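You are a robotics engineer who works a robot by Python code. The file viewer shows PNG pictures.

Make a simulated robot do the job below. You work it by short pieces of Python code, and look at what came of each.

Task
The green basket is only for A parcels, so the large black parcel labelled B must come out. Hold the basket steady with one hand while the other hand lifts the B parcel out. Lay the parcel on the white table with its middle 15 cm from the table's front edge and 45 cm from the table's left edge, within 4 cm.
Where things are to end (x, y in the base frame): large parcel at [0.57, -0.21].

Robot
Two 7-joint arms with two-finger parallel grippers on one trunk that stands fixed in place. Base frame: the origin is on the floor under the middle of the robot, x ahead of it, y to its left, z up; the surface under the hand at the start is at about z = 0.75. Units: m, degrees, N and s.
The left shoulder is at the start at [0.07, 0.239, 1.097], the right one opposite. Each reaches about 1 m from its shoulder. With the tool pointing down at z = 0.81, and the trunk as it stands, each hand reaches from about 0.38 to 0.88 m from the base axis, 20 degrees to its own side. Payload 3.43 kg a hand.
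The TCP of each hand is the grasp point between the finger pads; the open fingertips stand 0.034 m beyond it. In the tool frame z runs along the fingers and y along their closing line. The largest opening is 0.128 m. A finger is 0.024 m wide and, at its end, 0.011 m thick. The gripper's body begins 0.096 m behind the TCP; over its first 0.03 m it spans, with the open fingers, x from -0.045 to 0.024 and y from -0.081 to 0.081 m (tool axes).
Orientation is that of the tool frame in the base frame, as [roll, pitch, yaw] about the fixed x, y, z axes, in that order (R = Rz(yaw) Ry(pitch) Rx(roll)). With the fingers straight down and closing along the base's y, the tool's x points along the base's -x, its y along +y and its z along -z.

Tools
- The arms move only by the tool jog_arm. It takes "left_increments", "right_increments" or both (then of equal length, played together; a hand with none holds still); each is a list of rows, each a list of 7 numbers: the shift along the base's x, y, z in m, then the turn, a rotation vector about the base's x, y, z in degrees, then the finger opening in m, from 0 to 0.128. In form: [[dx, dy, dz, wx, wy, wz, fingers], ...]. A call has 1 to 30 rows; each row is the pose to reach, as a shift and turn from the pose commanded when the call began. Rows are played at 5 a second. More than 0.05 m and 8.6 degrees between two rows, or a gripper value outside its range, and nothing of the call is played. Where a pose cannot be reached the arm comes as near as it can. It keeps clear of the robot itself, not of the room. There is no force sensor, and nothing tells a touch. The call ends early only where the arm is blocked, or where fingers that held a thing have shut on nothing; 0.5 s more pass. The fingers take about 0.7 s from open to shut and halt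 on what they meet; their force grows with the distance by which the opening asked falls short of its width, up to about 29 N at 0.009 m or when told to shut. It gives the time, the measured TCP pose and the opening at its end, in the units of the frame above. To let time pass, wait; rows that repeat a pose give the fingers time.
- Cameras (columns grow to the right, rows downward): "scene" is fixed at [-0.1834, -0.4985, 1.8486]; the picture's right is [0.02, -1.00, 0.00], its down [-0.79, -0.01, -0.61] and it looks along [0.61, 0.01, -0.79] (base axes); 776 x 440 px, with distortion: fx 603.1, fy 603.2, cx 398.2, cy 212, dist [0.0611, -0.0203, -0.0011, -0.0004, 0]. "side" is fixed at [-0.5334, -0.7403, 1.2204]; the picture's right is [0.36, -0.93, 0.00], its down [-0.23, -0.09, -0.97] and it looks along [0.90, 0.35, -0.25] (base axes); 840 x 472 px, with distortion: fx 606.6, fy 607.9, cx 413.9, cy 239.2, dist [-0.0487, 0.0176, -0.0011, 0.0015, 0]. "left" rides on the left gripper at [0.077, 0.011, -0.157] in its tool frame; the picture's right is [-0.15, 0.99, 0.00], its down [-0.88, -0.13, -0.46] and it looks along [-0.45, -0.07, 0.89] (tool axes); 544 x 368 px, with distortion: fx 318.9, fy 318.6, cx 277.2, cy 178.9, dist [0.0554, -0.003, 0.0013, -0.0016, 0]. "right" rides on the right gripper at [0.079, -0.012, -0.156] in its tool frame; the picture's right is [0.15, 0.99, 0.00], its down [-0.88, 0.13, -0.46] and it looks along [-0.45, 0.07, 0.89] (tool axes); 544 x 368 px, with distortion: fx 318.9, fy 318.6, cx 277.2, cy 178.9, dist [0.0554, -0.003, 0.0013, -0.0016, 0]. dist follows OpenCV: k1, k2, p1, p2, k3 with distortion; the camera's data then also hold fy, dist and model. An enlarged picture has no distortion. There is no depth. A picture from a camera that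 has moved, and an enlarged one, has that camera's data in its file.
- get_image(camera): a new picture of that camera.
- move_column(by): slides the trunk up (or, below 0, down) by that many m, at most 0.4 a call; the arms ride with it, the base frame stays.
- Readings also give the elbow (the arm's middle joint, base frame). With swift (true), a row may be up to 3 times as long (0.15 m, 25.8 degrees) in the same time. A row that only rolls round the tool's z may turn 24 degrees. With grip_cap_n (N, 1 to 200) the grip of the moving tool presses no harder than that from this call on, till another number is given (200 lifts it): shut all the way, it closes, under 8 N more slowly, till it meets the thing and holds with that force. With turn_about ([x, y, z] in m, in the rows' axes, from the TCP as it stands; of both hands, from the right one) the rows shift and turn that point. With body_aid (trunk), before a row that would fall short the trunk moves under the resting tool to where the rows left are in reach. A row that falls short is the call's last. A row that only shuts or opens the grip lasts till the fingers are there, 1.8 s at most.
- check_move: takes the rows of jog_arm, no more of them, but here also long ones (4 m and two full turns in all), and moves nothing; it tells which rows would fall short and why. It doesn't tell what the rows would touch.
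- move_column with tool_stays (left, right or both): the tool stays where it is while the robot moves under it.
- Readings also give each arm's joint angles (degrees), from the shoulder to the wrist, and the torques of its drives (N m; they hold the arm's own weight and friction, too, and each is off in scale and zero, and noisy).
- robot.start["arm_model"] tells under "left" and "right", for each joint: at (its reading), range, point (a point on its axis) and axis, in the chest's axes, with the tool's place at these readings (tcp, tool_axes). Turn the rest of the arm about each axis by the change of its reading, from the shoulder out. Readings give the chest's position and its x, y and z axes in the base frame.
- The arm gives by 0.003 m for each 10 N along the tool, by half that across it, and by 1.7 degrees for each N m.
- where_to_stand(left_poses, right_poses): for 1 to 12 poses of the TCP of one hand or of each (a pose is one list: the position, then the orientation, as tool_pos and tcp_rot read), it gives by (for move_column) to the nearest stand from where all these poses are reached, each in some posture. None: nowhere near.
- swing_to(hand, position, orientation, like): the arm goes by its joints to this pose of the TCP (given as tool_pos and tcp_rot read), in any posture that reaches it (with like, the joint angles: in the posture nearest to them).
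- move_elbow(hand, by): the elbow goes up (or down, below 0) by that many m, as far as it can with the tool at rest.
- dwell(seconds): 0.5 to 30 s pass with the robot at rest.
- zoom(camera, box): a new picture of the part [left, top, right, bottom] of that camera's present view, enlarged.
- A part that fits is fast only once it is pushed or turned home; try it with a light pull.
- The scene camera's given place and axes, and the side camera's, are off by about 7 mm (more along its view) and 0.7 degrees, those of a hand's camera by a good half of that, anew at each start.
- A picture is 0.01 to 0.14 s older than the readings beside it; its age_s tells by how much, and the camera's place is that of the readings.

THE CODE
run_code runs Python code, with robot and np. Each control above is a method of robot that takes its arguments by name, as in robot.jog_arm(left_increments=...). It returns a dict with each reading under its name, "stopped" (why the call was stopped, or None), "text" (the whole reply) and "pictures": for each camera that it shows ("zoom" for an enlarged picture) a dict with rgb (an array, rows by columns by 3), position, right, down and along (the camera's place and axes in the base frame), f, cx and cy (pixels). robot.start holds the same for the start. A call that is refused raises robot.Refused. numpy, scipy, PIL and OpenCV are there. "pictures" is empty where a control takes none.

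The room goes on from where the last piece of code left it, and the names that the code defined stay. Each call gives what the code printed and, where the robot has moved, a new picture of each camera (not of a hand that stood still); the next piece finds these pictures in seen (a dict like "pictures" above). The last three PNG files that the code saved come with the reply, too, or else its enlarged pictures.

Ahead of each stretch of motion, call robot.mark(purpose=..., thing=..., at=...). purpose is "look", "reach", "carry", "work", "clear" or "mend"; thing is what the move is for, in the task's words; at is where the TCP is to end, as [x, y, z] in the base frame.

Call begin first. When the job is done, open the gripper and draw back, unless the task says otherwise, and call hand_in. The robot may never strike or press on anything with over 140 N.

Request:
begin()

```text
The code runs in /workdir/runs/start0.
clock: 0.0
left_tool_pos: [0.6904, -0.0823, 1.0942]
left_tcp_rot: [179.9, 0.0, 180.0]
left_opening: 0.1282
left_joint angles: [110.2, -6.2, -88.1, 44.7, -75.4, 103.7, -126.9]
left_joint torques: [29.45, 2.97, 2.9, 0.43, 0.06, -0.51, 0.35]
left_elbow: [0.4643, 0.1601, 1.242]
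right_tool_pos: [0.4276, -0.5304, 1.0636]
right_tcp_rot: [179.8, -0.1, -180.0]
right_opening: 0.1281
right_joint angles: [1.3, 116.1, 8.0, 109.8, 117.5, -89.3, 21.2]
right_joint torques: [10.6, 17.27, 11.3, -1.4, 0.2, -0.04, 0.13]
right_elbow: [0.097, -0.6214, 1.2891]
trunk travel left (down, up): [-0.577, 0.363]
chest position: [0.003, -0.0029, 1.0949]
chest axes: [[1.0, 0.0002, -0.0036], [-0.0002, 1.0, 0.0024], [0.0036, -0.0024, 1.0]]
at 0 s; pictures: scene, right, left, side
```

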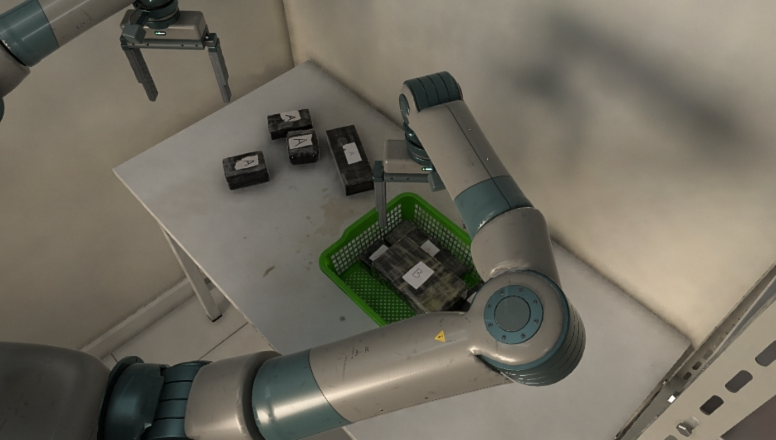

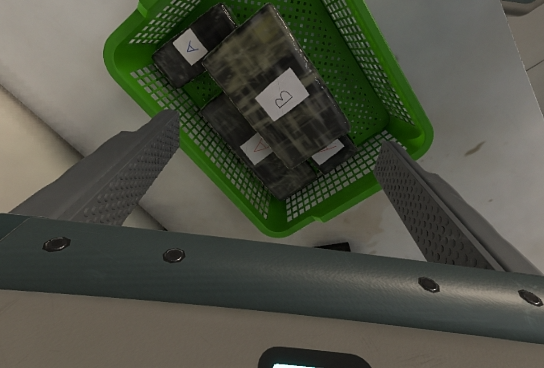

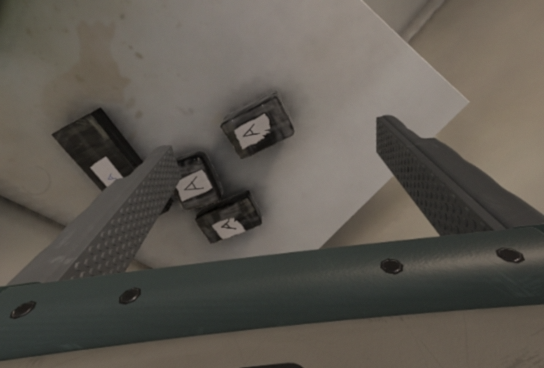

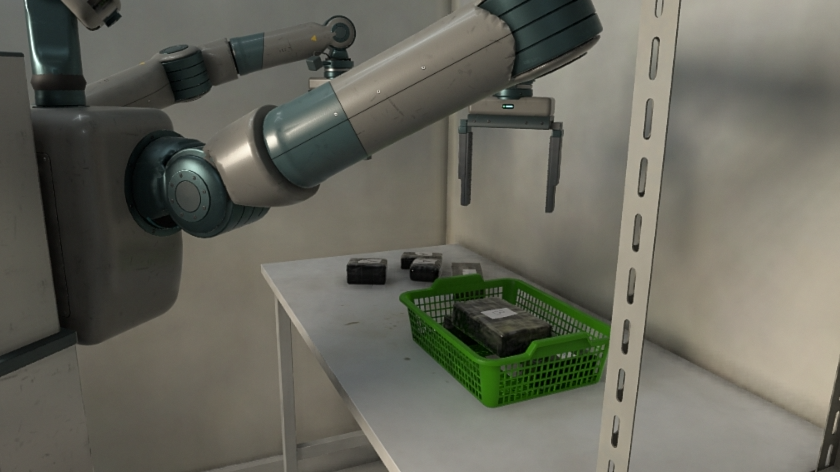

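```python
import numpy as np, cv2
from PIL import Image
st=robot.start
print(st.keys())
for k,v in st['pictures'].items():
    print(k,{a:(b if a!='rgb' else b.shape) for a,b in v.items()})
print(st['arm_model'])
z1=robot.zoom(camera='scene',box=[300,170,520,340])
z2=robot.zoom(camera='side',box=[380,250,640,420])
z3=robot.zoom(camera='right',box=[90,0,450,250])
for i,z in enumerate([z1,z2,z3]):
    p=z['pictures']['zoom']; print({a:(b if a!='rgb' else b.shape) for a,b in p.items()})
    Image.fromarray(p['rgb']).save(f'z{i}.png')
```

```text
dict_keys(['stopped', 'text', 'clock', 'left_tool_pos', 'left_tcp_rot', 'left_opening', 'left_joint angles', 'left_joint torques', 'left_elbow', 'right_tool_pos', 'right_tcp_rot', 'right_opening', 'right_joint angles', 'right_joint torques', 'right_elbow', 'trunk travel left (down, up)', 'chest position', 'chest axes', 'pictures', 'arm_model'])
scene {'position': array([-0.1834, -0.4985,  1.8486]), 'right': array([ 0.0164, -0.9999,  0.    ]), 'down': array([-0.7929, -0.013 , -0.6092]), 'along': array([ 0.6091,  0.01  , -0.793 ]), 'f': 603.1, 'cx': 398.2, 'cy': 212.0, 'fy': 603.2, 'dist': array([ 0.0611, -0.0203, -0.0011, -0.0004,  0.    ]), 'model': 'radial', 'age_s': 0.073, 'rgb': (440, 776, 3)}
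right {'position': array([ 0.3466, -0.5422,  1.218 ]), 'right': array([-1.458e-01,  9.893e-01,  7.000e-04]), 'down': array([0.8812, 0.1295, 0.4546]), 'along': array([ 0.4496,  0.0669, -0.8907]), 'f': 318.9, 'cx': 277.2, 'cy': 178.9, 'fy': 318.6, 'dist': array([ 0.0554, -0.003 ,  0.0013, -0.0016,  0.    ]), 'model': 'radial', 'age_s': 0.043, 'rgb': (368, 544, 3)}
left {'position': array([ 0.6134, -0.0723,  1.2492]), 'right': array([ 1.470e-01,  9.891e-01, -5.000e-04]), 'down': array([ 0.8812, -0.1307,  0.4542]), 'along': array([ 0.4492, -0.0673, -0.8909]), 'f': 318.9, 'cx': 277.2, 'cy': 178.9, 'fy': 318.6, 'dist': array([ 0.0554, -0.003 ,  0.0013, -0.0016,  0.    ]), 'model': 'radial', 'age_s': 0.044, 'rgb': (368, 544, 3)}
side {'position': array([-0.5334, -0.7403,  1.2204]), 'right': array([ 0.3641, -0.9313,  0.    ]), 'down': array([-0.2329, -0.091 , -0.9682]), 'along': array([ 0.9018,  0.3526, -0.25  ]), 'f': 606.6, 'cx': 413.9, 'cy': 239.2, 'fy': 607.9, 'dist': array([-0.0487,  0.0176, -0.0011,  0.0015,  0.    ]), 'model': 'radial', 'age_s': 0.083, 'rgb': (472, 840, 3)}
{'left': {'at': [110.25, -6.17, -88.11, 44.74, -75.36, 103.73, -126.94], 'range': [[-66.0, 170.0], [-23.0, 147.0], [-147.0, 147.0], [2.0, 144.0], [-164.0, 164.0], [-115.0, 115.0], [-172.0, 172.0]], 'point': [[0.0661, 0.1659, 0.0002], [0.0661, 0.2421, 0.0], [0.1858, 0.2284, 0.0447], [0.4615, 0.164, 0.1488], [0.5483, 0.1011, 0.1832], [0.6817, -0.0763, 0.239], [0.682, -0.0766, 0.184]], 'axis': [[0.0, -1.0, 0.0024], [-0.3495, 0.0023, 0.9369], [-0.9315, 0.1066, -0.3477], [0.346, -0.035, -0.9376], [-0.5828, 0.7751, -0.244], [0.7989, 0.6015, 0.0028], [-0.0063, 0.0037, 1.0]], 'slides': [False, False, False, False, False, False, False], 'tcp': [0.6831, -0.0772, 0.003], 'tool_axes': [[-1.0, -0.0006, -0.0063], [-0.0006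, 1.0, -0.0037], [0.0063, -0.0037, -1.0]]}, 'right': {'at': [1.33, 116.13, 8.03, 109.83, 117.54, -89.34, 21.22], 'range': [[-66.0, 170.0], [-23.0, 147.0], [-147.0, 147.0], [2.0, 144.0], [-164.0, 164.0], [-115.0, 115.0], [-172.0, 172.0]], 'point': [[0.0661, -0.1607, 0.001], [0.0661, -0.2368, 0.0012], [0.0646, -0.3521, 0.058], [0.0932, -0.619, 0.1956], [0.2042, -0.6068, 0.2101], [0.4175, -0.5238, 0.2084], [0.4178, -0.5241, 0.1534]], 'axis': [[0.0, -1.0, 0.0024], [-0.9996, -0.0001, -0.0268], [-0.0118, -0.8968, 0.4424], [-0.1635, 0.4382, 0.8839], [0.932, 0.3624, -0.0073], [0.3624, -0.932, 0.0059], [0.0062, -0.0039, -1.0]], 'slides': [False, False, False, False, False, False, False], 'tcp': [0.4189, -0.5248, -0.0275], 'tool_axes': [[-1.0, -0.0005, -0.0062], [-0.0005, 1.0, -0.0039], [0.0062, -0.0039, -1.0]]}}
{'position': array([-0.1834, -0.4985,  1.8486]), 'right': array([ 0.0164, -0.9999,  0.    ]), 'down': array([-0.7929, -0.013 , -0.6092]), 'along': array([ 0.6091,  0.01  , -0.793 ]), 'f': 1573.2, 'cx': 357.3, 'cy': 109.3, 'age_s': 0.073, 'rgb': (443, 776, 3)}
{'position': array([-0.5334, -0.7403,  1.2204]), 'right': array([ 0.3641, -0.9313,  0.    ]), 'down': array([-0.2329, -0.091 , -0.9682]), 'along': array([ 0.9018,  0.3526, -0.25  ]), 'f': 1677.4, 'cx': 151.7, 'cy': -29.9, 'age_s': 0.083, 'rgb': (475, 840, 3)}
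{'position': array([ 0.3466, -0.5422,  1.218 ]), 'right': array([-1.458e-01,  9.893e-01,  7.000e-04]), 'down': array([0.8812, 0.1295, 0.4546]), 'along': array([ 0.4496,  0.0669, -0.8907]), 'f': 478.4, 'cx': 281.4, 'cy': 264.7, 'age_s': 0.043, 'rgb': (371, 544, 3)}
at 0 s; pictures: z0.png, z1.png, z2.png
```

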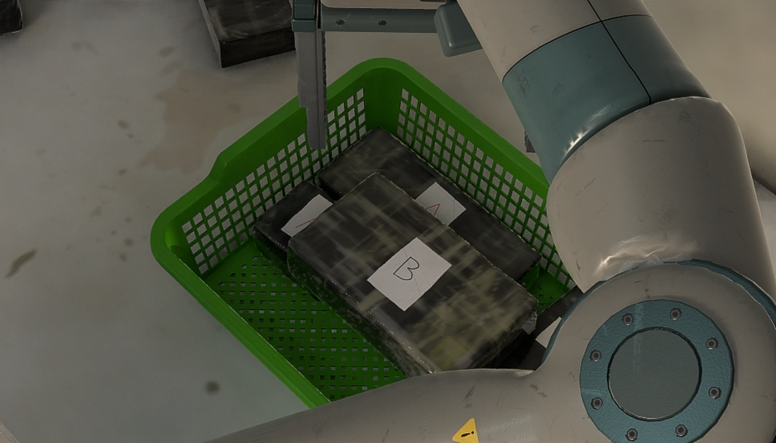

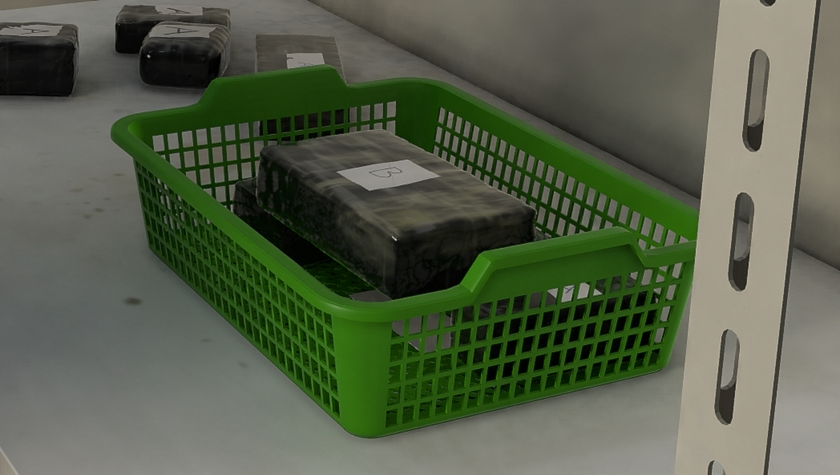

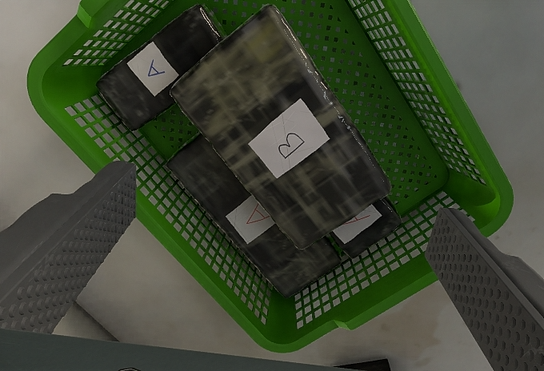

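```python
Z=[z['pictures']['zoom'] for z in (z1,z2,z3)]
S=st['pictures']
def ray(p,uv):
    u,v=uv
    if 'dist' in p:
        K=np.array([[p['f'],0,p['cx']],[0,p.get('fy',p['f']),p['cy']],[0,0,1.]])
        x,y=cv2.undistortPoints(np.array([[[u,v]]],float),K,np.array(p['dist'],float))[0,0]
    else:
        x,y=(u-p['cx'])/p['f'],(v-p['cy'])/p['f']
    d=x*p['right']+y*p['down']+p['along']
    return np.array(p['position']),d/np.linalg.norm(d)
def onz(p,uv,z):
    o,d=ray(p,uv); return o+d*(z-o[2])/d[2]
def tri(*obs):
    A=np.zeros((3,3));b=np.zeros(3);R=[]
    for p,uv in obs:
        o,d=ray(p,uv);M=np.eye(3)-np.outer(d,d);A+=M;b+=M@o;R.append((M,o))
    X=np.linalg.solve(A,b)
    return X.round(4),[round(float(np.linalg.norm(M@(X-o))),4) for M,o in R]
def proj(p,X):
    X=np.atleast_2d(X)-p['position']
    c=np.stack([X@p['right'],X@p['down'],X@p['along']],1)
    K=np.array([[p['f'],0,p['cx']],[0,p.get('fy',p['f']),p['cy']],[0,0,1.]])
    return cv2.projectPoints(c,np.zeros(3),np.zeros(3),K,np.array(p.get('dist',np.zeros(5)),float))[0][:,0]
print('B corners')
print(tri((Z[0],(377,172)),(Z[1],(385,129)),(Z[2],(300,250))))
print(tri((Z[0],(289,243)),(Z[1],(262,148)),(Z[2],(390,190))))
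print(tri((Z[0],(537,298)),(Z[1],(536,208)),(Z[2],(172,92))))
print(tri((Z[1],(395,238)),(Z[2],(272,5))))
print('label')
print(tri((Z[0],(417,238)),(Z[1],(407,160)),(Z[2],(277,179))))
print(tri((Z[0],(368,279)),(Z[1],(337,171)),(Z[2],(329,139))))
print(tri((Z[0],(404,311)),(Z[1],(368,190)),(Z[2],(300,98))))
print(tri((Z[0],(451,265)),(Z[1],(440,177)),(Z[2],(249,143))))
print('table corners')
print(tri((S['scene'],(113,169)),(S['side'],(261,265)),(S['left'],(469,101))))
print(tri((S['scene'],(310,60)),(S['side'],(452,244))))
for uv in [(113,169),(310,60),(268,343),(352,438),(692,345),(620,438)]: print(uv,onz(S['scene'],uv,0.75))
for c,b,n in [('scene',[310,185,430,290],'a'),('side',[390,265,520,330],'b'),('right',[240,110,450,250],'c')]:
    z=robot.zoom(camera=c,box=b)['pictures']['zoom'];Z.append(z);Image.fromarray(z['rgb']).save(n+'.png')
```

```text
B corners
(array([ 0.5279, -0.499 ,  0.8329]), [0.0064, 0.0038, 0.0034])
(array([ 0.4609, -0.4331,  0.8335]), [0.0056, 0.0039, 0.0027])
(array([ 0.4098, -0.6176,  0.8401]), [0.0074, 0.0038, 0.0043])
(array([ 0.3377, -0.5487,  0.8363]), [0.0011, 0.0011])
label
(array([ 0.4641, -0.5292,  0.8377]), [0.0064, 0.0043, 0.0028])
(array([ 0.4259, -0.4931,  0.8392]), [0.0062, 0.0041, 0.0029])
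(array([ 0.3984, -0.5202,  0.8408]), [0.0058, 0.0043, 0.0026])
(array([ 0.4385, -0.5551,  0.8396]), [0.0066, 0.004, 0.0034])
table corners
(array([0.777 , 0.2072, 0.745 ]), [0.0065, 0.0083, 0.0028])
(array([ 1.1952, -0.2092,  0.7434]), [0.0181, 0.0181])
(113, 169) [0.77867803 0.20073656 0.75      ]
(310, 60) [ 1.19810973 -0.22637243  0.75      ]
(268, 343) [ 0.33245387 -0.23486302  0.75      ]
(352, 438) [ 0.15374261 -0.41109218  0.75      ]
(692, 345) [ 0.34409448 -1.05998024  0.75      ]
(620, 438) [ 0.16377178 -0.88432262  0.75      ]
at 0 s; pictures: a.png, b.png, c.png
```

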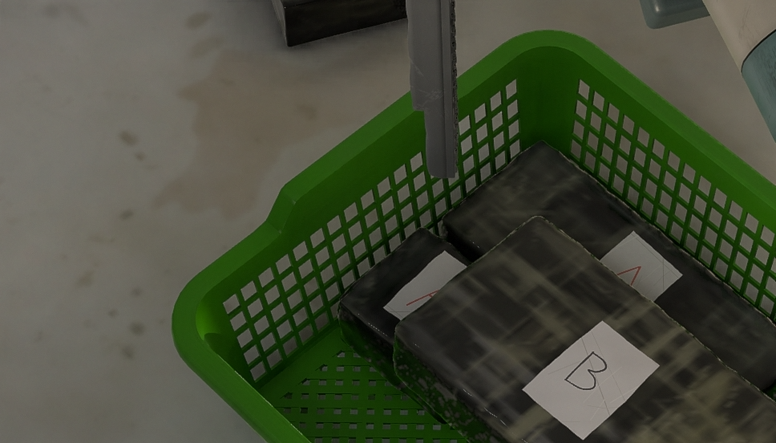

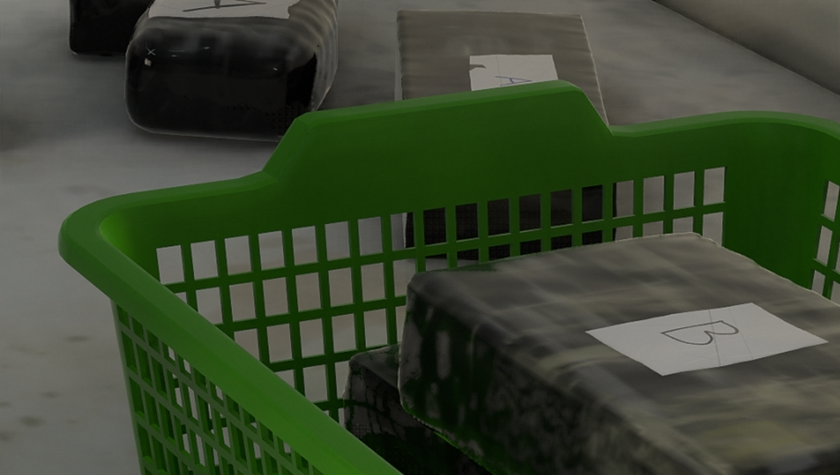

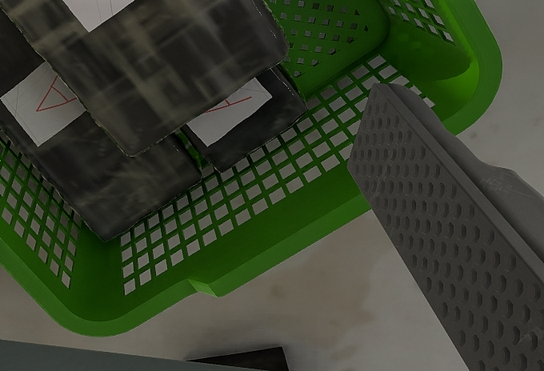

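```python
print(tri((Z[3],(285,185)),(Z[4],(299,115))))
print(tri((Z[3],(265,224)),(Z[4],(262,172))))
print(tri((Z[5],(218,297)),(Z[4],(563,81))))
print(tri((Z[5],(195,292)),(Z[4],(610,126))))
print('holes')
print(tri((Z[3],(222,303)),(Z[4],(157,249))))
print(tri((Z[3],(516,79)),(Z[4],(724,167)),(Z[5],(124,295))))
for c,b,n in [('scene',[110,20,250,120],'a'),('side',[440,110,580,230],'b'),('scene',[210,95,390,205],'c')]:
    z=robot.zoom(camera=c,box=b)['pictures']['zoom'];Z.append(z);Image.fromarray(z['rgb']).save(n+'.png')
```

```text
(array([ 0.5356, -0.3747,  0.8504]), [0.0051, 0.0051])
(array([ 0.5241, -0.3658,  0.8345]), [0.0039, 0.0039])
(array([ 0.5892, -0.4394,  0.8516]), [0.0021, 0.0021])
(array([ 0.5986, -0.4503,  0.8357]), [0.0001, 0.0001])
holes
(array([ 0.4874, -0.3464,  0.8198]), [0.0042, 0.0042])
(array([ 0.621 , -0.4861,  0.8209]), [0.0071, 0.0047, 0.0039])
at 0 s; pictures: a.png, b.png, c.png
```

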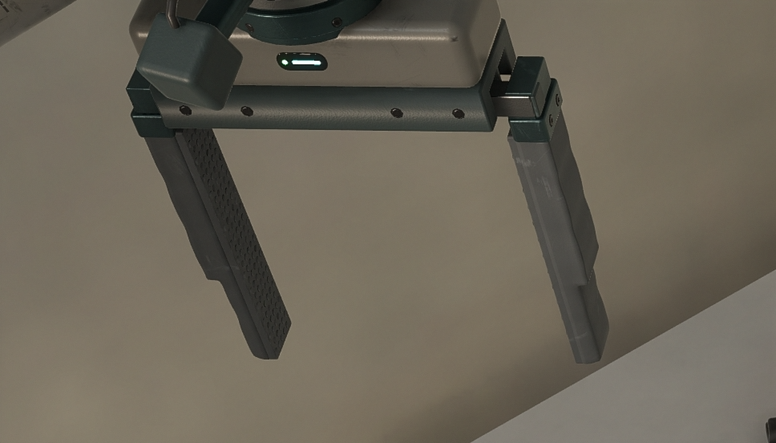

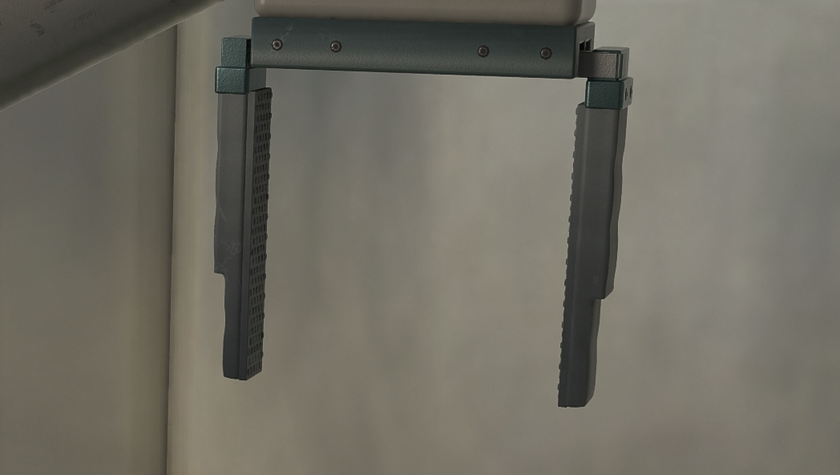

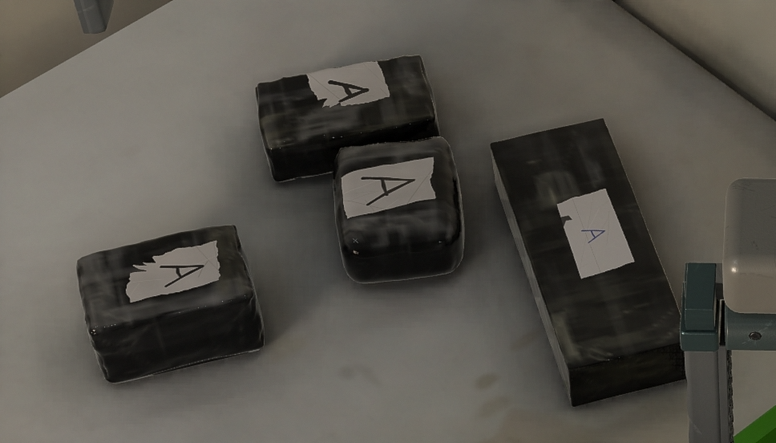

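```python
from scipy.spatial.transform import Rotation as Rot
from scipy.optimize import least_squares
def RR(rpy): return Rot.from_euler('xyz',rpy,degrees=True).as_matrix()
def tip(side,s,r=st):
    return np.array(r[side+'_tool_pos'])+RR(r[side+'_tcp_rot'])@np.array([0,s*(r[side+'_opening']/2+0.005),0.034])
camof=['scene','side','right','scene','side','right','scene','side','scene']
def zo(i,uv): return (camof[i],Z[i],uv)
def so(c,uv): return (c,S[c],uv)
ctrl=[(tip('left',1),[zo(6,(266,356))]),(tip('left',-1),[zo(6,(588,360))]),
      (tip('right',1),[zo(7,(238,378)),zo(3,(441,175))]),(tip('right',-1),[zo(7,(573,406))])]
free=[[zo(0,(417,238)),zo(1,(407,160)),zo(2,(277,179)),zo(3,(603,321)),zo(4,(752,303))],
[zo(0,(368,279)),zo(1,(337,171)),zo(2,(329,139)),zo(3,(522,390)),zo(4,(586,330))],
[zo(0,(404,311)),zo(1,(368,190)),zo(2,(300,98)),zo(3,(582,439)),zo(4,(663,375))],
[zo(0,(451,265)),zo(1,(440,177)),zo(2,(249,143)),zo(3,(659,366)),zo(4,(828,342))],
[zo(3,(516,79)),zo(4,(724,167)),zo(5,(124,295))],
[zo(3,(222,303)),zo(4,(157,249))],
[so('scene',(113,169)),so('side',(261,265)),so('left',(469,101))],
[zo(8,(606,189)),zo(4,(553,55))],
[zo(8,(581,278)),so('left',(105,156))],
[zo(8,(634,261)),so('left',(90,167))],
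[zo(8,(348,218)),so('left',(202,170))],
[zo(8,(220,279)),so('left',(234,128))],
[zo(8,(573,405)),zo(3,(288,46)),zo(5,(283,346))],
]
names=['scene','side','right','left']
def corr(p,x):
    q=dict(p);R=Rot.from_rotvec(x[3:]).as_matrix()
    q['position']=p['position']+x[:3]
    for k in('right','down','along'):q[k]=R@p[k]
    return q
X0=np.array([tri(*[(p,uv) for c,p,uv in o])[0] for o in free])
def res(x):
    cx={n:x[6*i:6*i+6] for i,n in enumerate(names)};P=x[24:].reshape(-1,3);r=[]
    for n in names:
        s=1 if n in('scene','side') else .55
        r+=list(cx[n][:3]/(.006*s))+list(cx[n][3:]/np.radians(.5*s))
    for X,o in ctrl:
        for c,p,uv in o: r+=list((proj(corr(p,cx[c]),X)[0]-uv)/p['f']/0.0015)
    for X,o in zip(P,free):
        for c,p,uv in o: r+=list((proj(corr(p,cx[c]),X)[0]-uv)/1.2)
    return np.array(r)
sol=least_squares(res,np.r_[np.zeros(24),X0.ravel()],loss='soft_l1',x_scale=0.01)
CX={n:sol.x[6*i:6*i+6] for i,n in enumerate(names)}
for n in names: print(n,CX[n][:3].round(4),np.degrees(CX[n][3:]).round(2))
print(sol.x[24:].reshape(-1,3).round(4)); print(res(sol.x).round(1))
ZC=[corr(p,CX[c]) for p,c in zip(Z,camof)];SC={c:corr(S[c],CX[c]) for c in names}
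Bc=[tri((ZC[0],(377,172)),(ZC[1],(385,129)),(ZC[2],(300,250))),tri((ZC[0],(289,243)),(ZC[1],(262,148)),(ZC[2],(390,190))),tri((ZC[1],(395,238)),(ZC[2],(272,5))),tri((ZC[0],(537,298)),(ZC[1],(536,208)),(ZC[2],(172,92)))]
print(Bc)
def top(p,z,x0=0.15,x1=0.85,y0=-0.8,y1=-0.05,s=1200):
    xs=np.arange(x1,x0,-1/s);ys=np.arange(y1,y0,-1/s)
    X,Y=np.meshgrid(xs,ys,indexing='ij')
    uv=proj(p,np.stack([X.ravel(),Y.ravel(),np.full(X.size,z)],1)).reshape(*X.shape,2).astype(np.float32)
    im=cv2.remap(p['rgb'],uv[...,0],uv[...,1],cv2.INTER_CUBIC)
    im=np.clip(im*1.5,0,255).astype(np.uint8)
    for x in np.arange(np.ceil(x0*20)/20,x1,.05):
        r=int((x1-x)*s);cv2.line(im,(0,r),(im.shape[1],r),(255,255,0),1);cv2.putText(im,f'{x:.2f}',(0,r-2),0,.4,(255,0,0))
    for y in np.arange(np.ceil(y0*20)/20,y1,.05):
        c=int((y1-y)*s);cv2.line(im,(c,0),(c,im.shape[0]),(255,255,0),1);cv2.putText(im,f'{y:.2f}',(c+2,12),0,.4,(255,0,0))
    return im
Image.fromarray(top(SC['scene'],.835)).save('a.png');Image.fromarray(top(SC['right'],.835)).save('b.png')
```

```text
scene [ 0.0077 -0.0001  0.004 ] [0.07 0.06 0.19]
side [0.0022 0.0019 0.0026] [-0.24 -0.41 -0.3 ]
right [ 0.0103 -0.0005  0.0039] [ 0.04 -0.8   0.05]
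left [ 0.0036 -0.0004  0.0053] [ 0.03 -0.22  0.05]
[[ 0.4769 -0.5294  0.8416]
 [ 0.4386 -0.4926  0.8421]
 [ 0.4119 -0.5202  0.8431]
 [ 0.4517 -0.5556  0.843 ]
 [ 0.6333 -0.4861  0.8267]
 [ 0.4932 -0.3475  0.8273]
 [ 0.7815  0.2037  0.7536]
 [ 0.8526 -0.3709  0.7882]
 [ 0.7725 -0.3618  0.7966]
 [ 0.7872 -0.3918  0.7958]
 [ 0.8148 -0.2208  0.7999]
 [ 0.7533 -0.1566  0.8125]
 [ 0.7095 -0.3587  0.7565]]
[ 1.3 -0.   0.7  0.1  0.1  0.4  0.4  0.3  0.4 -0.5 -0.8 -0.6  3.1 -0.1
  1.2  0.2 -2.9  0.2  1.1 -0.1  1.6  0.1 -0.8  0.2  0.2 -0.4 -0.7 -0.3
  0.4  0.1  1.3 -2.1 -0.9 -0.2 -0.6 -0.4  0.7 -0.3 -0.7 -0.5 -0.7  0.1
  0.   0.1 -0.7  0.5 -0.2  0.1  0.3 -0.3  0.5 -0.6  0.1  0.   0.1 -0.3
  1.2  0.3  0.4  0.4  0.3  0.4 -0.5 -0.2  0.2  0.3  0.3 -0.5 -0.9  0.5
 -0.3  0.2 -0.2  0.1  0.  -0.1  0.2  0.   0.4 -0.1  0.3 -0.1 -0.2  0.
  0.4  0.5  0.7 -0.1  0.5  0.   0.2 -0.1 -0.1  0.  -0.   0.  -0.   0.1
 -0.   0.  -0.   0.   0.1 -0.1  0.2 -0.4 -0.3  0.3 -0.7  1.2 -0.2  0.3
  0.3 -0.   0.   0.3]
[(array([ 0.5406, -0.499 ,  0.8374]), [0.0003, 0.0004, 0.0001]), (array([ 0.4739, -0.4326,  0.8369]), [0.0006, 0.0004, 0.0007]), (array([ 0.3535, -0.5499,  0.84  ]), [0.0002, 0.0002]), (array([ 0.4229, -0.6179,  0.843 ]), [0.0016, 0.0009, 0.0019])]
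at 0 s; pictures: a.png, b.png
```

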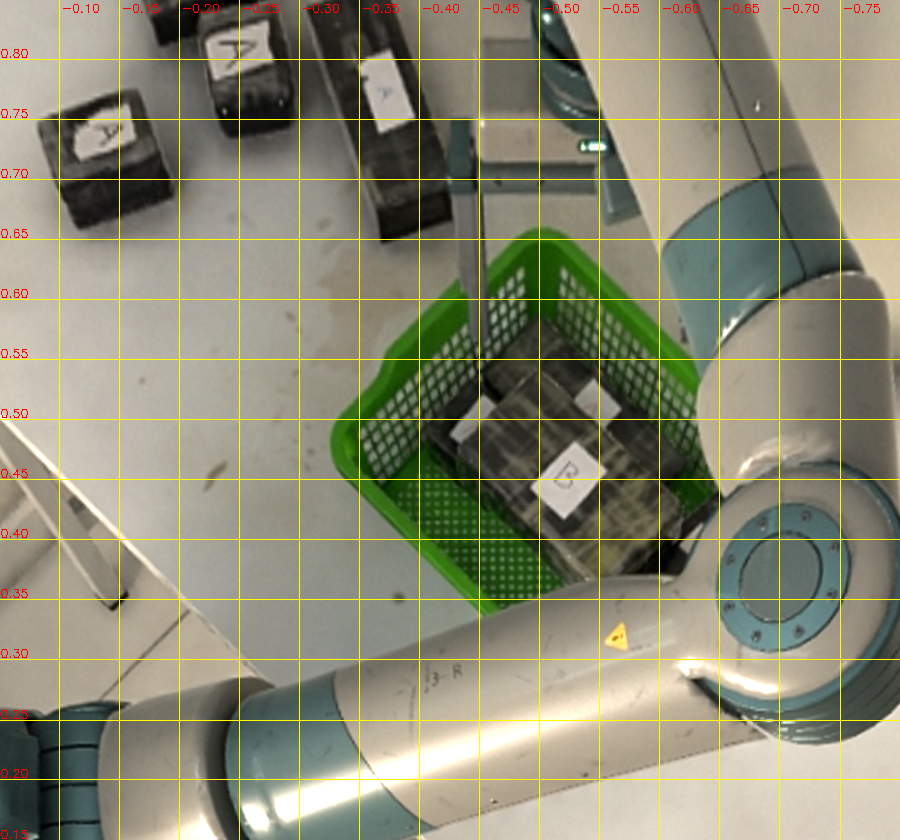

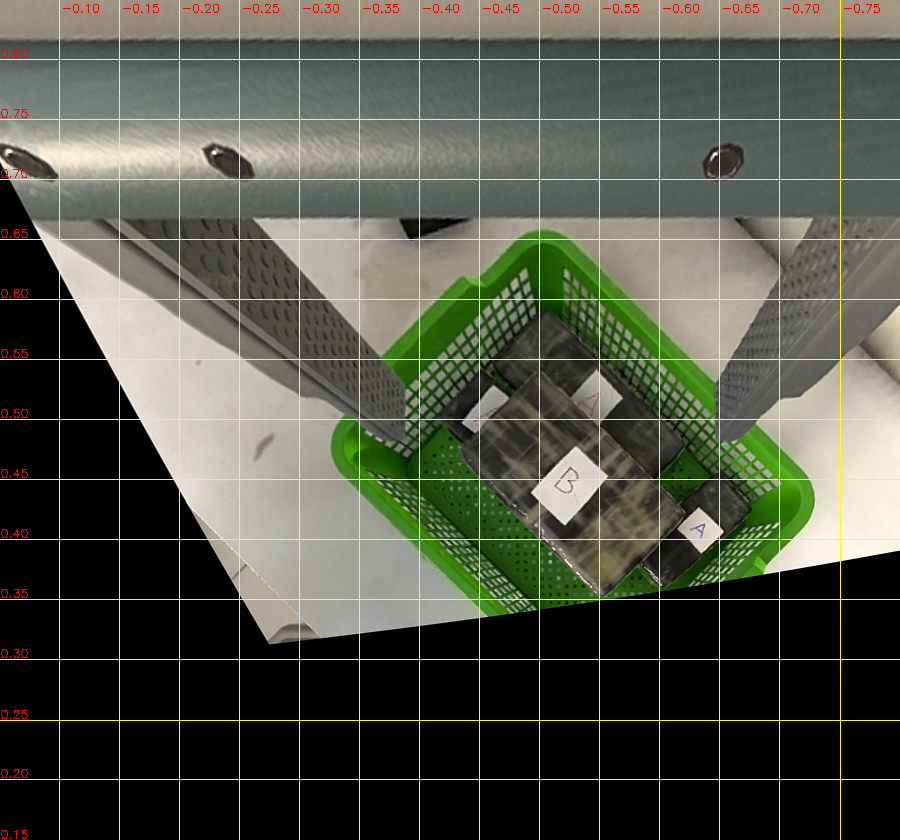

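```python
ims=[]
ZF={}
for side,boxes in (('right',[[130,85,220,175],[350,115,440,205]]),('left',[[120,120,210,210],[350,90,440,180]])):
    row=[]
    for s,b in zip((-1,1),boxes):
        z=robot.zoom(camera=side,box=b)['pictures']['zoom'];ZF[side,s]=z
        im=z['rgb'].copy()
        R=RR(st[side+'_tcp_rot']);t=np.array(st[side+'_tool_pos'])
        pts=np.array([[-.012,s*.064,0],[-.012,s*.064,.034],[.012,s*.064,.034],[.012,s*.064,0]])@R.T+t
        for p,col in((z,(255,0,0)),(corr(z,CX[side]),(0,255,255))):
            cv2.polylines(im,[proj(p,pts).round().astype(np.int32)],False,col,1)
        row.append(im)
    ims.append(np.hstack([r[:360] for r in row]))
Image.fromarray(np.vstack(ims)).save('a.png')
```

```text
at 0 s; pictures: a.png
```

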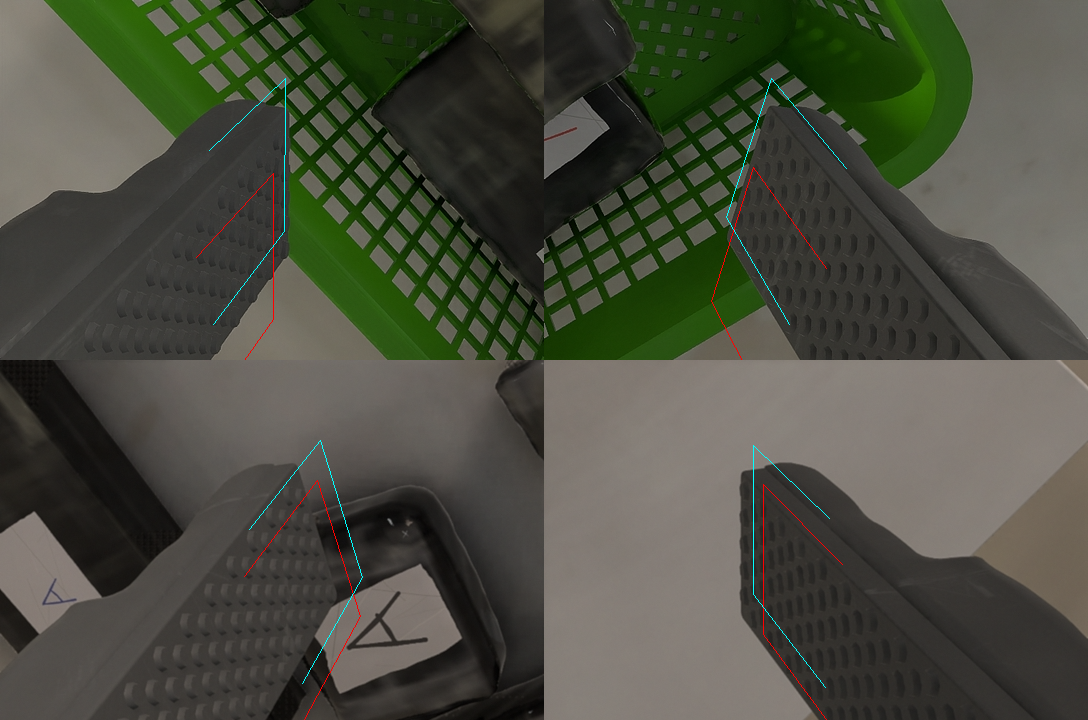

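```python
def tipin(side,s): return np.array(st[side+'_tool_pos'])+RR(st[side+'_tcp_rot'])@np.array([0,s*.064,0.034])
ctrl+= [(tipin('right',-1),[('right',ZF['right',-1],(287,178))]),(tipin('right',1),[('right',ZF['right',1],(206,170))]),
        (tipin('left',-1),[('left',ZF['left',-1],(317,170))]),(tipin('left',1),[('left',ZF['left',1],(199,180))])]
def res(x):
    cx={n:x[6*i:6*i+6] for i,n in enumerate(names)};P=x[24:].reshape(-1,3);r=[]
    for n in names:
        s=1 if n in('scene','side') else .65
        r+=list(cx[n][:3]/(.006*s))+list(cx[n][3:]/np.radians(.5*s))
    for X,o in ctrl:
        for c,p,uv in o: r+=list((proj(corr(p,cx[c]),X)[0]-uv)/p['f']*np.linalg.norm(X-p['position'])/0.0012)
    for X,o in zip(P,free):
        for c,p,uv in o: r+=list((proj(corr(p,cx[c]),X)[0]-uv)/1.2)
    return np.array(r)
sol=least_squares(res,sol.x,x_scale=0.01)
CX={n:sol.x[6*i:6*i+6] for i,n in enumerate(names)}
for n in names: print(n,CX[n][:3].round(4),np.degrees(CX[n][3:]).round(2))
print(sol.x[24:].reshape(-1,3).round(4)); print(res(sol.x).round(1)[:44])
ZC=[corr(p,CX[c]) for p,c in zip(Z,camof)];SC={c:corr(S[c],CX[c]) for c in names}
def camM(p): return np.stack([p['right'],p['down'],p['along']],1)
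def fix(p,c):
    if c in('scene','side'): return corr(p,CX[c])
    D=camM(p)@camM(S[c]).T
    return corr(p,np.r_[D@CX[c][:3],D@CX[c][3:]])
Bc=np.array([t[0] for t in [tri((ZC[0],(377,172)),(ZC[1],(385,129)),(ZC[2],(300,250))),tri((ZC[0],(289,243)),(ZC[1],(262,148)),(ZC[2],(390,190))),tri((ZC[1],(395,238)),(ZC[2],(272,5))),tri((ZC[0],(537,298)),(ZC[1],(536,208)),(ZC[2],(172,92)))]])
print(Bc,Bc.mean(0))
U=np.array([1,1,0])/2**.5;V=np.array([-1,1,0])/2**.5;W=np.array([0,0,1.])
O=np.array([0.445,-0.525,0])
def uvw(X): X=np.array(X)-O; return np.array([X@U,X@V,X@W]).T.round(4)
def xyz(u,v,w): return O+u*U+v*V+w*W
print(uvw(Bc))
for o in [((ZC[3],(285,185)),(ZC[4],(299,115))),((ZC[3],(265,224)),(ZC[4],(262,172))),((ZC[5],(218,297)),(ZC[4],(563,81))),((ZC[5],(195,292)),(ZC[4],(610,126)))]: print('handle',uvw(tri(*o)[0]))
print('target',uvw([.57,-.21,.75]),'Lsh',uvw([.07,.239,1.097]),'Rsh',uvw([.07,-.239,1.097]))
def topuv(p,z,u0=-.22,u1=.25,v0=-.2,v1=.22,s=2000):
    vs=np.arange(v0,v1,1/s);us=np.arange(u1,u0,-1/s)
    Vv,Uu=np.meshgrid(vs,us,indexing='ij')
    P=O+Uu.reshape(-1,1)*U+Vv.reshape(-1,1)*V+z*W
    uv=proj(p,P).reshape(*Uu.shape,2).astype(np.float32)
    im=cv2.remap(p['rgb'],uv[...,0],uv[...,1],cv2.INTER_CUBIC)
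    im=np.clip(im*1.5,0,255).astype(np.uint8)
    for v in np.arange(np.ceil(v0*20)/20,v1,.05):
        r=int((v-v0)*s);cv2.line(im,(0,r),(im.shape[1],r),(255,255,0),1);cv2.putText(im,f'v{v:.2f}',(0,r-2),0,.4,(255,0,0))
    for u in np.arange(np.ceil(u0*20)/20,u1,.05):
        c=int((u1-u)*s);cv2.line(im,(c,0),(c,im.shape[0]),(255,255,0),1);cv2.putText(im,f'u{u:.2f}',(c+2,12),0,.4,(255,0,0))
    return im
Image.fromarray(topuv(ZC[0],.837)).save('a.png');Image.fromarray(topuv(ZC[2],.837)).save('b.png')
# B bottom edge
for zz in (.79,.795,.80,.805): print(zz,proj(ZC[1],[[*Bc[2,:2],zz],[*Bc[1,:2],zz]]))
```

```text
scene [ 0.0109 -0.0025  0.0105] [0.19 0.42 0.18]
side [0.0023 0.0009 0.0032] [-0.28 -0.4  -0.21]
right [ 0.0078 -0.0015  0.0031] [ 0.13 -0.82  0.1 ]
left [0.0019 0.0024 0.0017] [-0.06 -0.44  0.16]
[[ 0.4742 -0.5298  0.8429]
 [ 0.4361 -0.493   0.8432]
 [ 0.4094 -0.5206  0.8443]
 [ 0.449  -0.5559  0.8443]
 [ 0.6297 -0.4865  0.828 ]
 [ 0.4911 -0.3478  0.828 ]
 [ 0.7801  0.2045  0.7531]
 [ 0.8477 -0.3713  0.7897]
 [ 0.7742 -0.3613  0.7914]
 [ 0.789  -0.3915  0.7904]
 [ 0.8166 -0.2195  0.7948]
 [ 0.7541 -0.1552  0.8088]
 [ 0.707  -0.3587  0.756 ]]
[ 1.8 -0.4  1.8  0.4  0.8  0.4  0.4  0.2  0.5 -0.6 -0.8 -0.4  2.  -0.4
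  0.8  0.4 -2.5  0.3  0.5  0.6  0.4 -0.2 -1.4  0.5  0.6 -0.4 -1.2 -0.4
  0.8  0.4  1.1 -2.8 -1.   0.1  0.  -0.5 -0.2 -0.5  0.7 -0.6 -0.1 -0.2
 -0.6 -0.3]
[[ 0.5374 -0.4994  0.8387]
 [ 0.4711 -0.4331  0.838 ]
 [ 0.3511 -0.5503  0.8413]
 [ 0.4202 -0.6182  0.8443]] [ 0.44495  -0.52525   0.840575]
[[ 0.0834 -0.0472  0.8387]
 [ 0.0834  0.0465  0.838 ]
 [-0.0843  0.0485  0.8413]
 [-0.0834 -0.0484  0.8443]]
handle [0.1716 0.0391 0.8591]
handle [0.1698 0.0535 0.8432]
handle [ 0.1701 -0.0515  0.8591]
handle [ 0.1693 -0.0662  0.8432]
target [0.3111 0.1344 0.75  ] Lsh [0.2751 0.8054 1.097 ] Rsh [-0.0629  0.4674  1.097 ]
0.79 [[391.50631608 320.30903846]
 [260.6021824  216.24521827]]
0.795 [[391.87081827 312.3636747 ]
 [260.77445366 209.24675768]]
0.8 [[392.23624429 304.39817319]
 [260.94710319 202.23293058]]
0.805 [[392.60259768 296.41245726]
 [261.12013221 195.20368632]]
at 0 s; pictures: a.png, b.png
```

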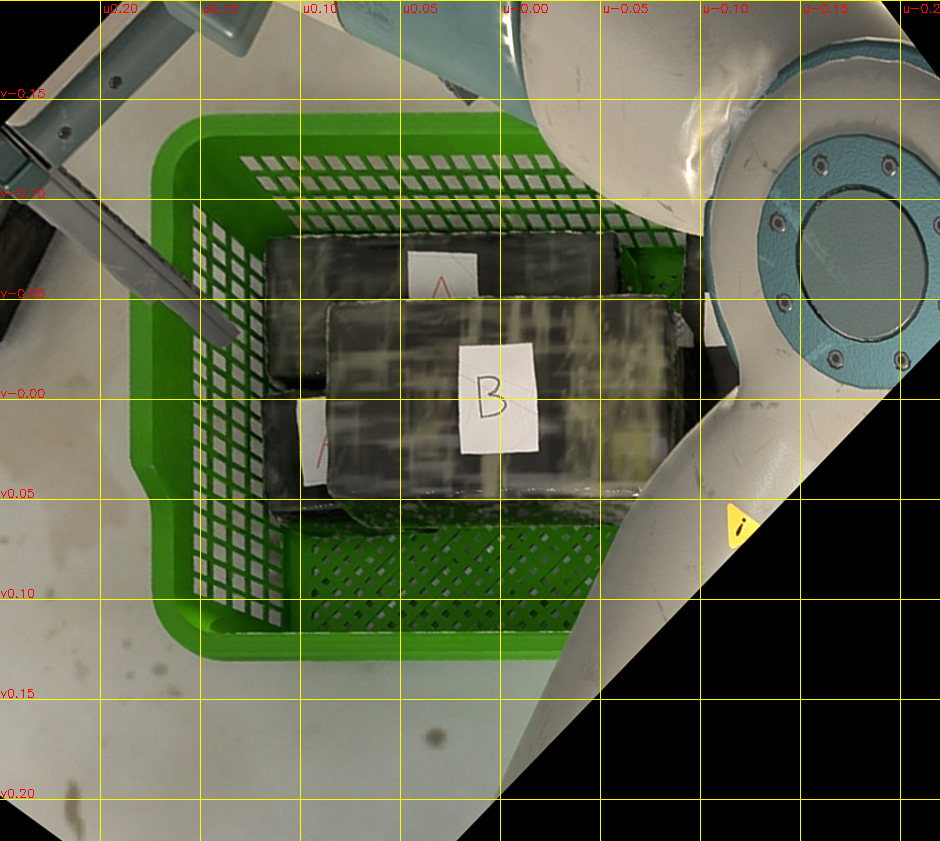

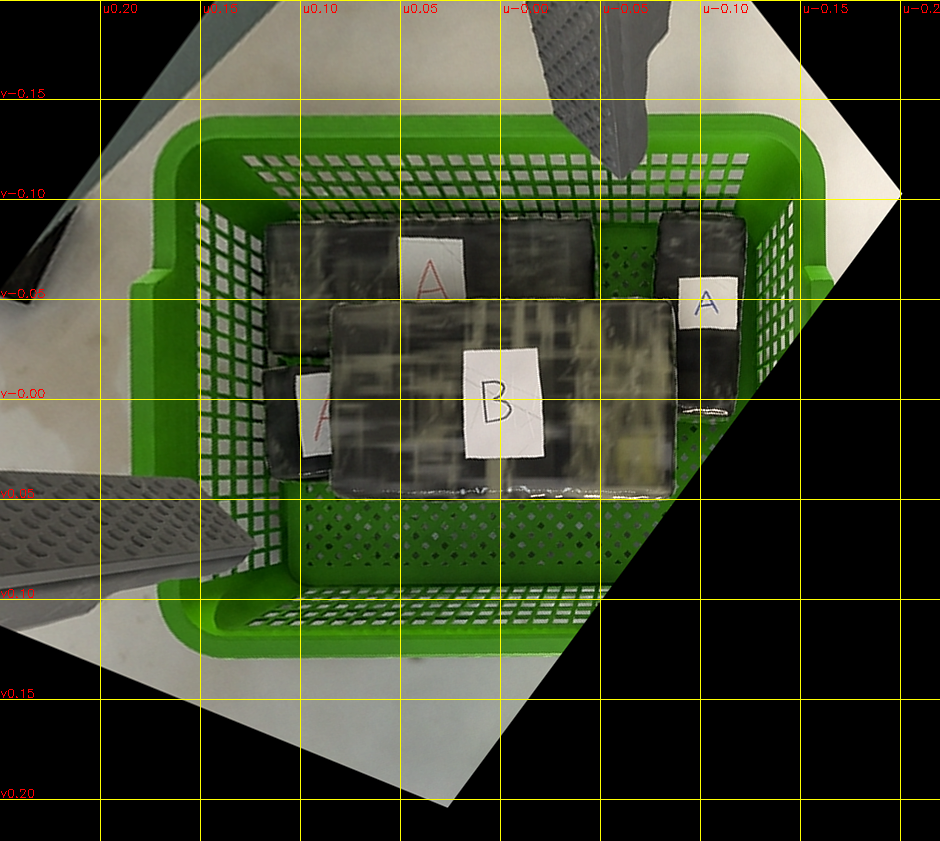

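```python
from scipy.spatial.transform import Slerp
from scipy.interpolate import CubicSpline
cmd={s:[np.array(st[s+'_tool_pos']),RR(st[s+'_tcp_rot']),0.128] for s in('left','right')}
a=np.radians(40)
xt=np.cos(a)*V-np.sin(a)*W; zt=-np.sin(a)*V-np.cos(a)*W
RL=Rot.from_rotvec(np.radians(9)*V).as_matrix()@np.stack([xt,np.cross(zt,xt),zt],1)
print('left tool axes in uvw',np.round([[RL[:,i]@e for e in(U,V,W)] for i in range(3)],3))
RRt=np.stack([-U,np.cross(-W,-U),-W],1)
PL=xyz(.165,.068,.838); PLpre=PL-RL[:,2]*.085
PR=xyz(0,0,.842); PRpre=xyz(0,0,.93)
def ease(t): t=np.clip(t,0,1); return t*t*(3-2*t)
def bez(P,t):
    P=[np.array(p,float) for p in P]
    while len(P)>1: P=[(1-t)*p+t*q for p,q in zip(P,P[1:])]
    return P[0]
def seg(P,R0,R1,g0,g1,n):
    sl=Slerp([0,1],Rot.from_matrix([R0,R1]))
    return [(bez(P,ease(i/n)),sl(ease(i/n)).as_matrix(),g0+(g1-g0)*ease(i/n)) for i in range(1,n+1)]
def rows(side,poses):
    p0,R0,_=cmd[side]
    return [[*map(float,p-p0),*map(float,Rot.from_matrix(R@R0.T).as_rotvec(degrees=True)),float(g)] for p,R,g in poses]
def stats(side,poses):
    Q=[tuple(cmd[side])]+poses
    return max(np.linalg.norm(a[0]-b[0]) for a,b in zip(Q,Q[1:])),max(np.degrees(Rot.from_matrix(a[1]@b[1].T).magnitude()) for a,b in zip(Q,Q[1:]))
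def go(left=None,right=None,check=False,**kw):
    A={}
    if left: A['left_increments']=rows('left',left)
    if right: A['right_increments']=rows('right',right)
    if check: return robot.check_move(**A)
    r=robot.jog_arm(**A,**kw)
    if left: cmd['left']=list(left[-1])
    if right: cmd['right']=list(right[-1])
    print(r['text']);return r
n=14
L1=seg([cmd['left'][0],PLpre-RL[:,2]*.10,PLpre],cmd['left'][1],RL,.128,.055,n)
R1=seg([cmd['right'][0],PRpre+W*.06,PRpre],cmd['right'][1],RRt,.128,.128,n)
print(stats('left',L1),stats('right',R1))
T=np.array([.57,-.21,.795])
Lc=L1+[(PL,RL,.055)]*4+[(PLpre,RL,.055),(xyz(.42,.5,1.0),RL,.055)]+[(xyz(.42,.5,1.0),RL,.055)]*2
Rc=R1+[(PRpre,RRt,.128),(PR,RRt,.128),(xyz(0,0,.98),RRt,.128),(xyz(.28,0,.98),RRt,.128),(xyz(.3,0,.98),RRt,.128),(xyz(.31,.03,.98),RRt,.128),(T+W*.08,RRt,.128),(T,RRt,.128)]
print(go(Lc,Rc,check=True))
```

```text
left tool axes in uvw [[-0.101  0.766 -0.635]
 [ 0.988 -0.    -0.156]
 [-0.12  -0.643 -0.757]]
(np.float64(0.04725657589038304), np.float64(6.14776327378095)) (np.float64(0.014530118767761504), np.float64(4.788704357981011))
{'stopped': None, 'text': 'left hand would fall short: row 20, 21, 22 (row 20: joint 4 at its end (1 is at the shoulder); short by 0.172 m and 0.0 degrees; the last pose is in reach with the trunk moved by -0.15 m; with body_aid the robot looks for a place from which the rows are in reach)\nright hand would fall short: row 22 (row 22: joint 1, 2 at its end (1 is at the shoulder); short by 0.011 m and 0.0 degrees; another posture of the arm reaches the last pose; with body_aid the robot looks for a place from which the rows are in reach)', 'left hand would fall short': 'row 20, 21, 22 (row 20: joint 4 at its end (1 is at the shoulder); short by 0.172 m and 0.0 degrees; the last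 pose is in reach with the trunk moved by -0.15 m; with body_aid the robot looks for a place from which the rows are in reach)', 'right hand would fall short': 'row 22 (row 22: joint 1, 2 at its end (1 is at the shoulder); short by 0.011 m and 0.0 degrees; another posture of the arm reaches the last pose; with body_aid the robot looks for a place from which the rows are in reach)', 'pictures': {}}
at 0 s; pictures: scene, side
```

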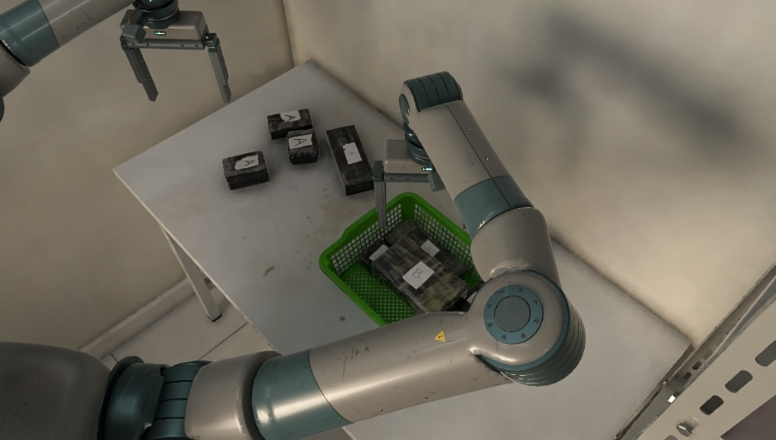

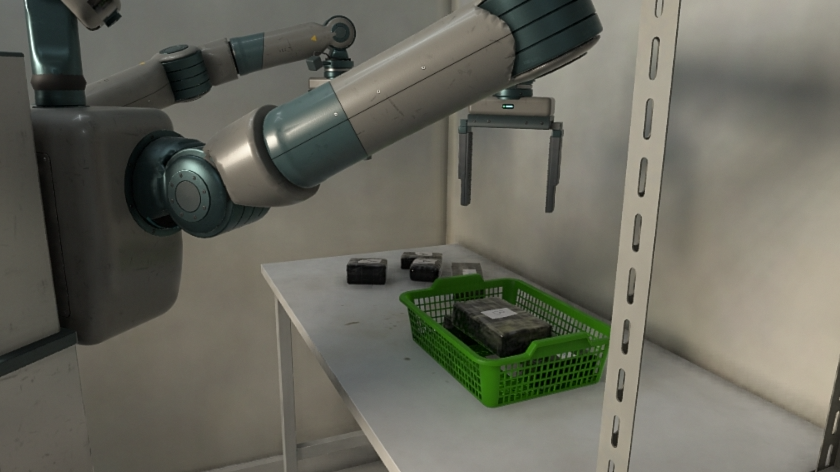

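```python
AM=st['arm_model']
def fk(side,q,chest=None):
    m=AM[side];Rm=np.eye(3);t=np.zeros(3);pts=[]
    for i in range(7):
        p=np.array(m['point'][i]);ax=np.array(m['axis'][i]);ax/=np.linalg.norm(ax)
        pts.append(Rm@p+t)
        Ri=Rot.from_rotvec(ax*np.radians(q[i]-m['at'][i])).as_matrix()
        t=t+Rm@(p-Ri@p);Rm=Rm@Ri
    C=np.array(st['chest axes']).T;c=np.array(chest if chest is not None else st['chest position'])
    return C@(Rm@np.array(m['tcp'])+t)+c,C@Rm@np.array(m['tool_axes']).T,np.array(pts)@C.T+c
Lend=xyz(.48,.36,1.0)
for dz in (.08,.10,.12,.14):
    up=W*dz
    L1=seg([cmd['left'][0],PLpre-RL[:,2]*.08+up,PLpre+up],cmd['left'][1],RL,.128,.055,n)
    R1=seg([cmd['right'][0],PRpre+up],cmd['right'][1],RRt,.128,.128,n)
    Lc=L1+[(p+up,RL,.055) for p in [PL]*4+[PLpre,Lend,Lend,Lend,Lend]]
    Rc=R1+[(p+up,RRt,.128) for p in [PRpre,PR,xyz(0,0,.97),xyz(.28,0,.97),xyz(.3,0,.97),xyz(.31,.03,.97),T+W*.08,T-W*.01,T+W*.16]]
    print(dz,go(Lc,Rc,check=True)['text'])
```

```text
0.08 every row is in reach
0.1 every row is in reach
0.12 every row is in reach
0.14 every row is in reach
at 0 s; pictures: scene, side
```

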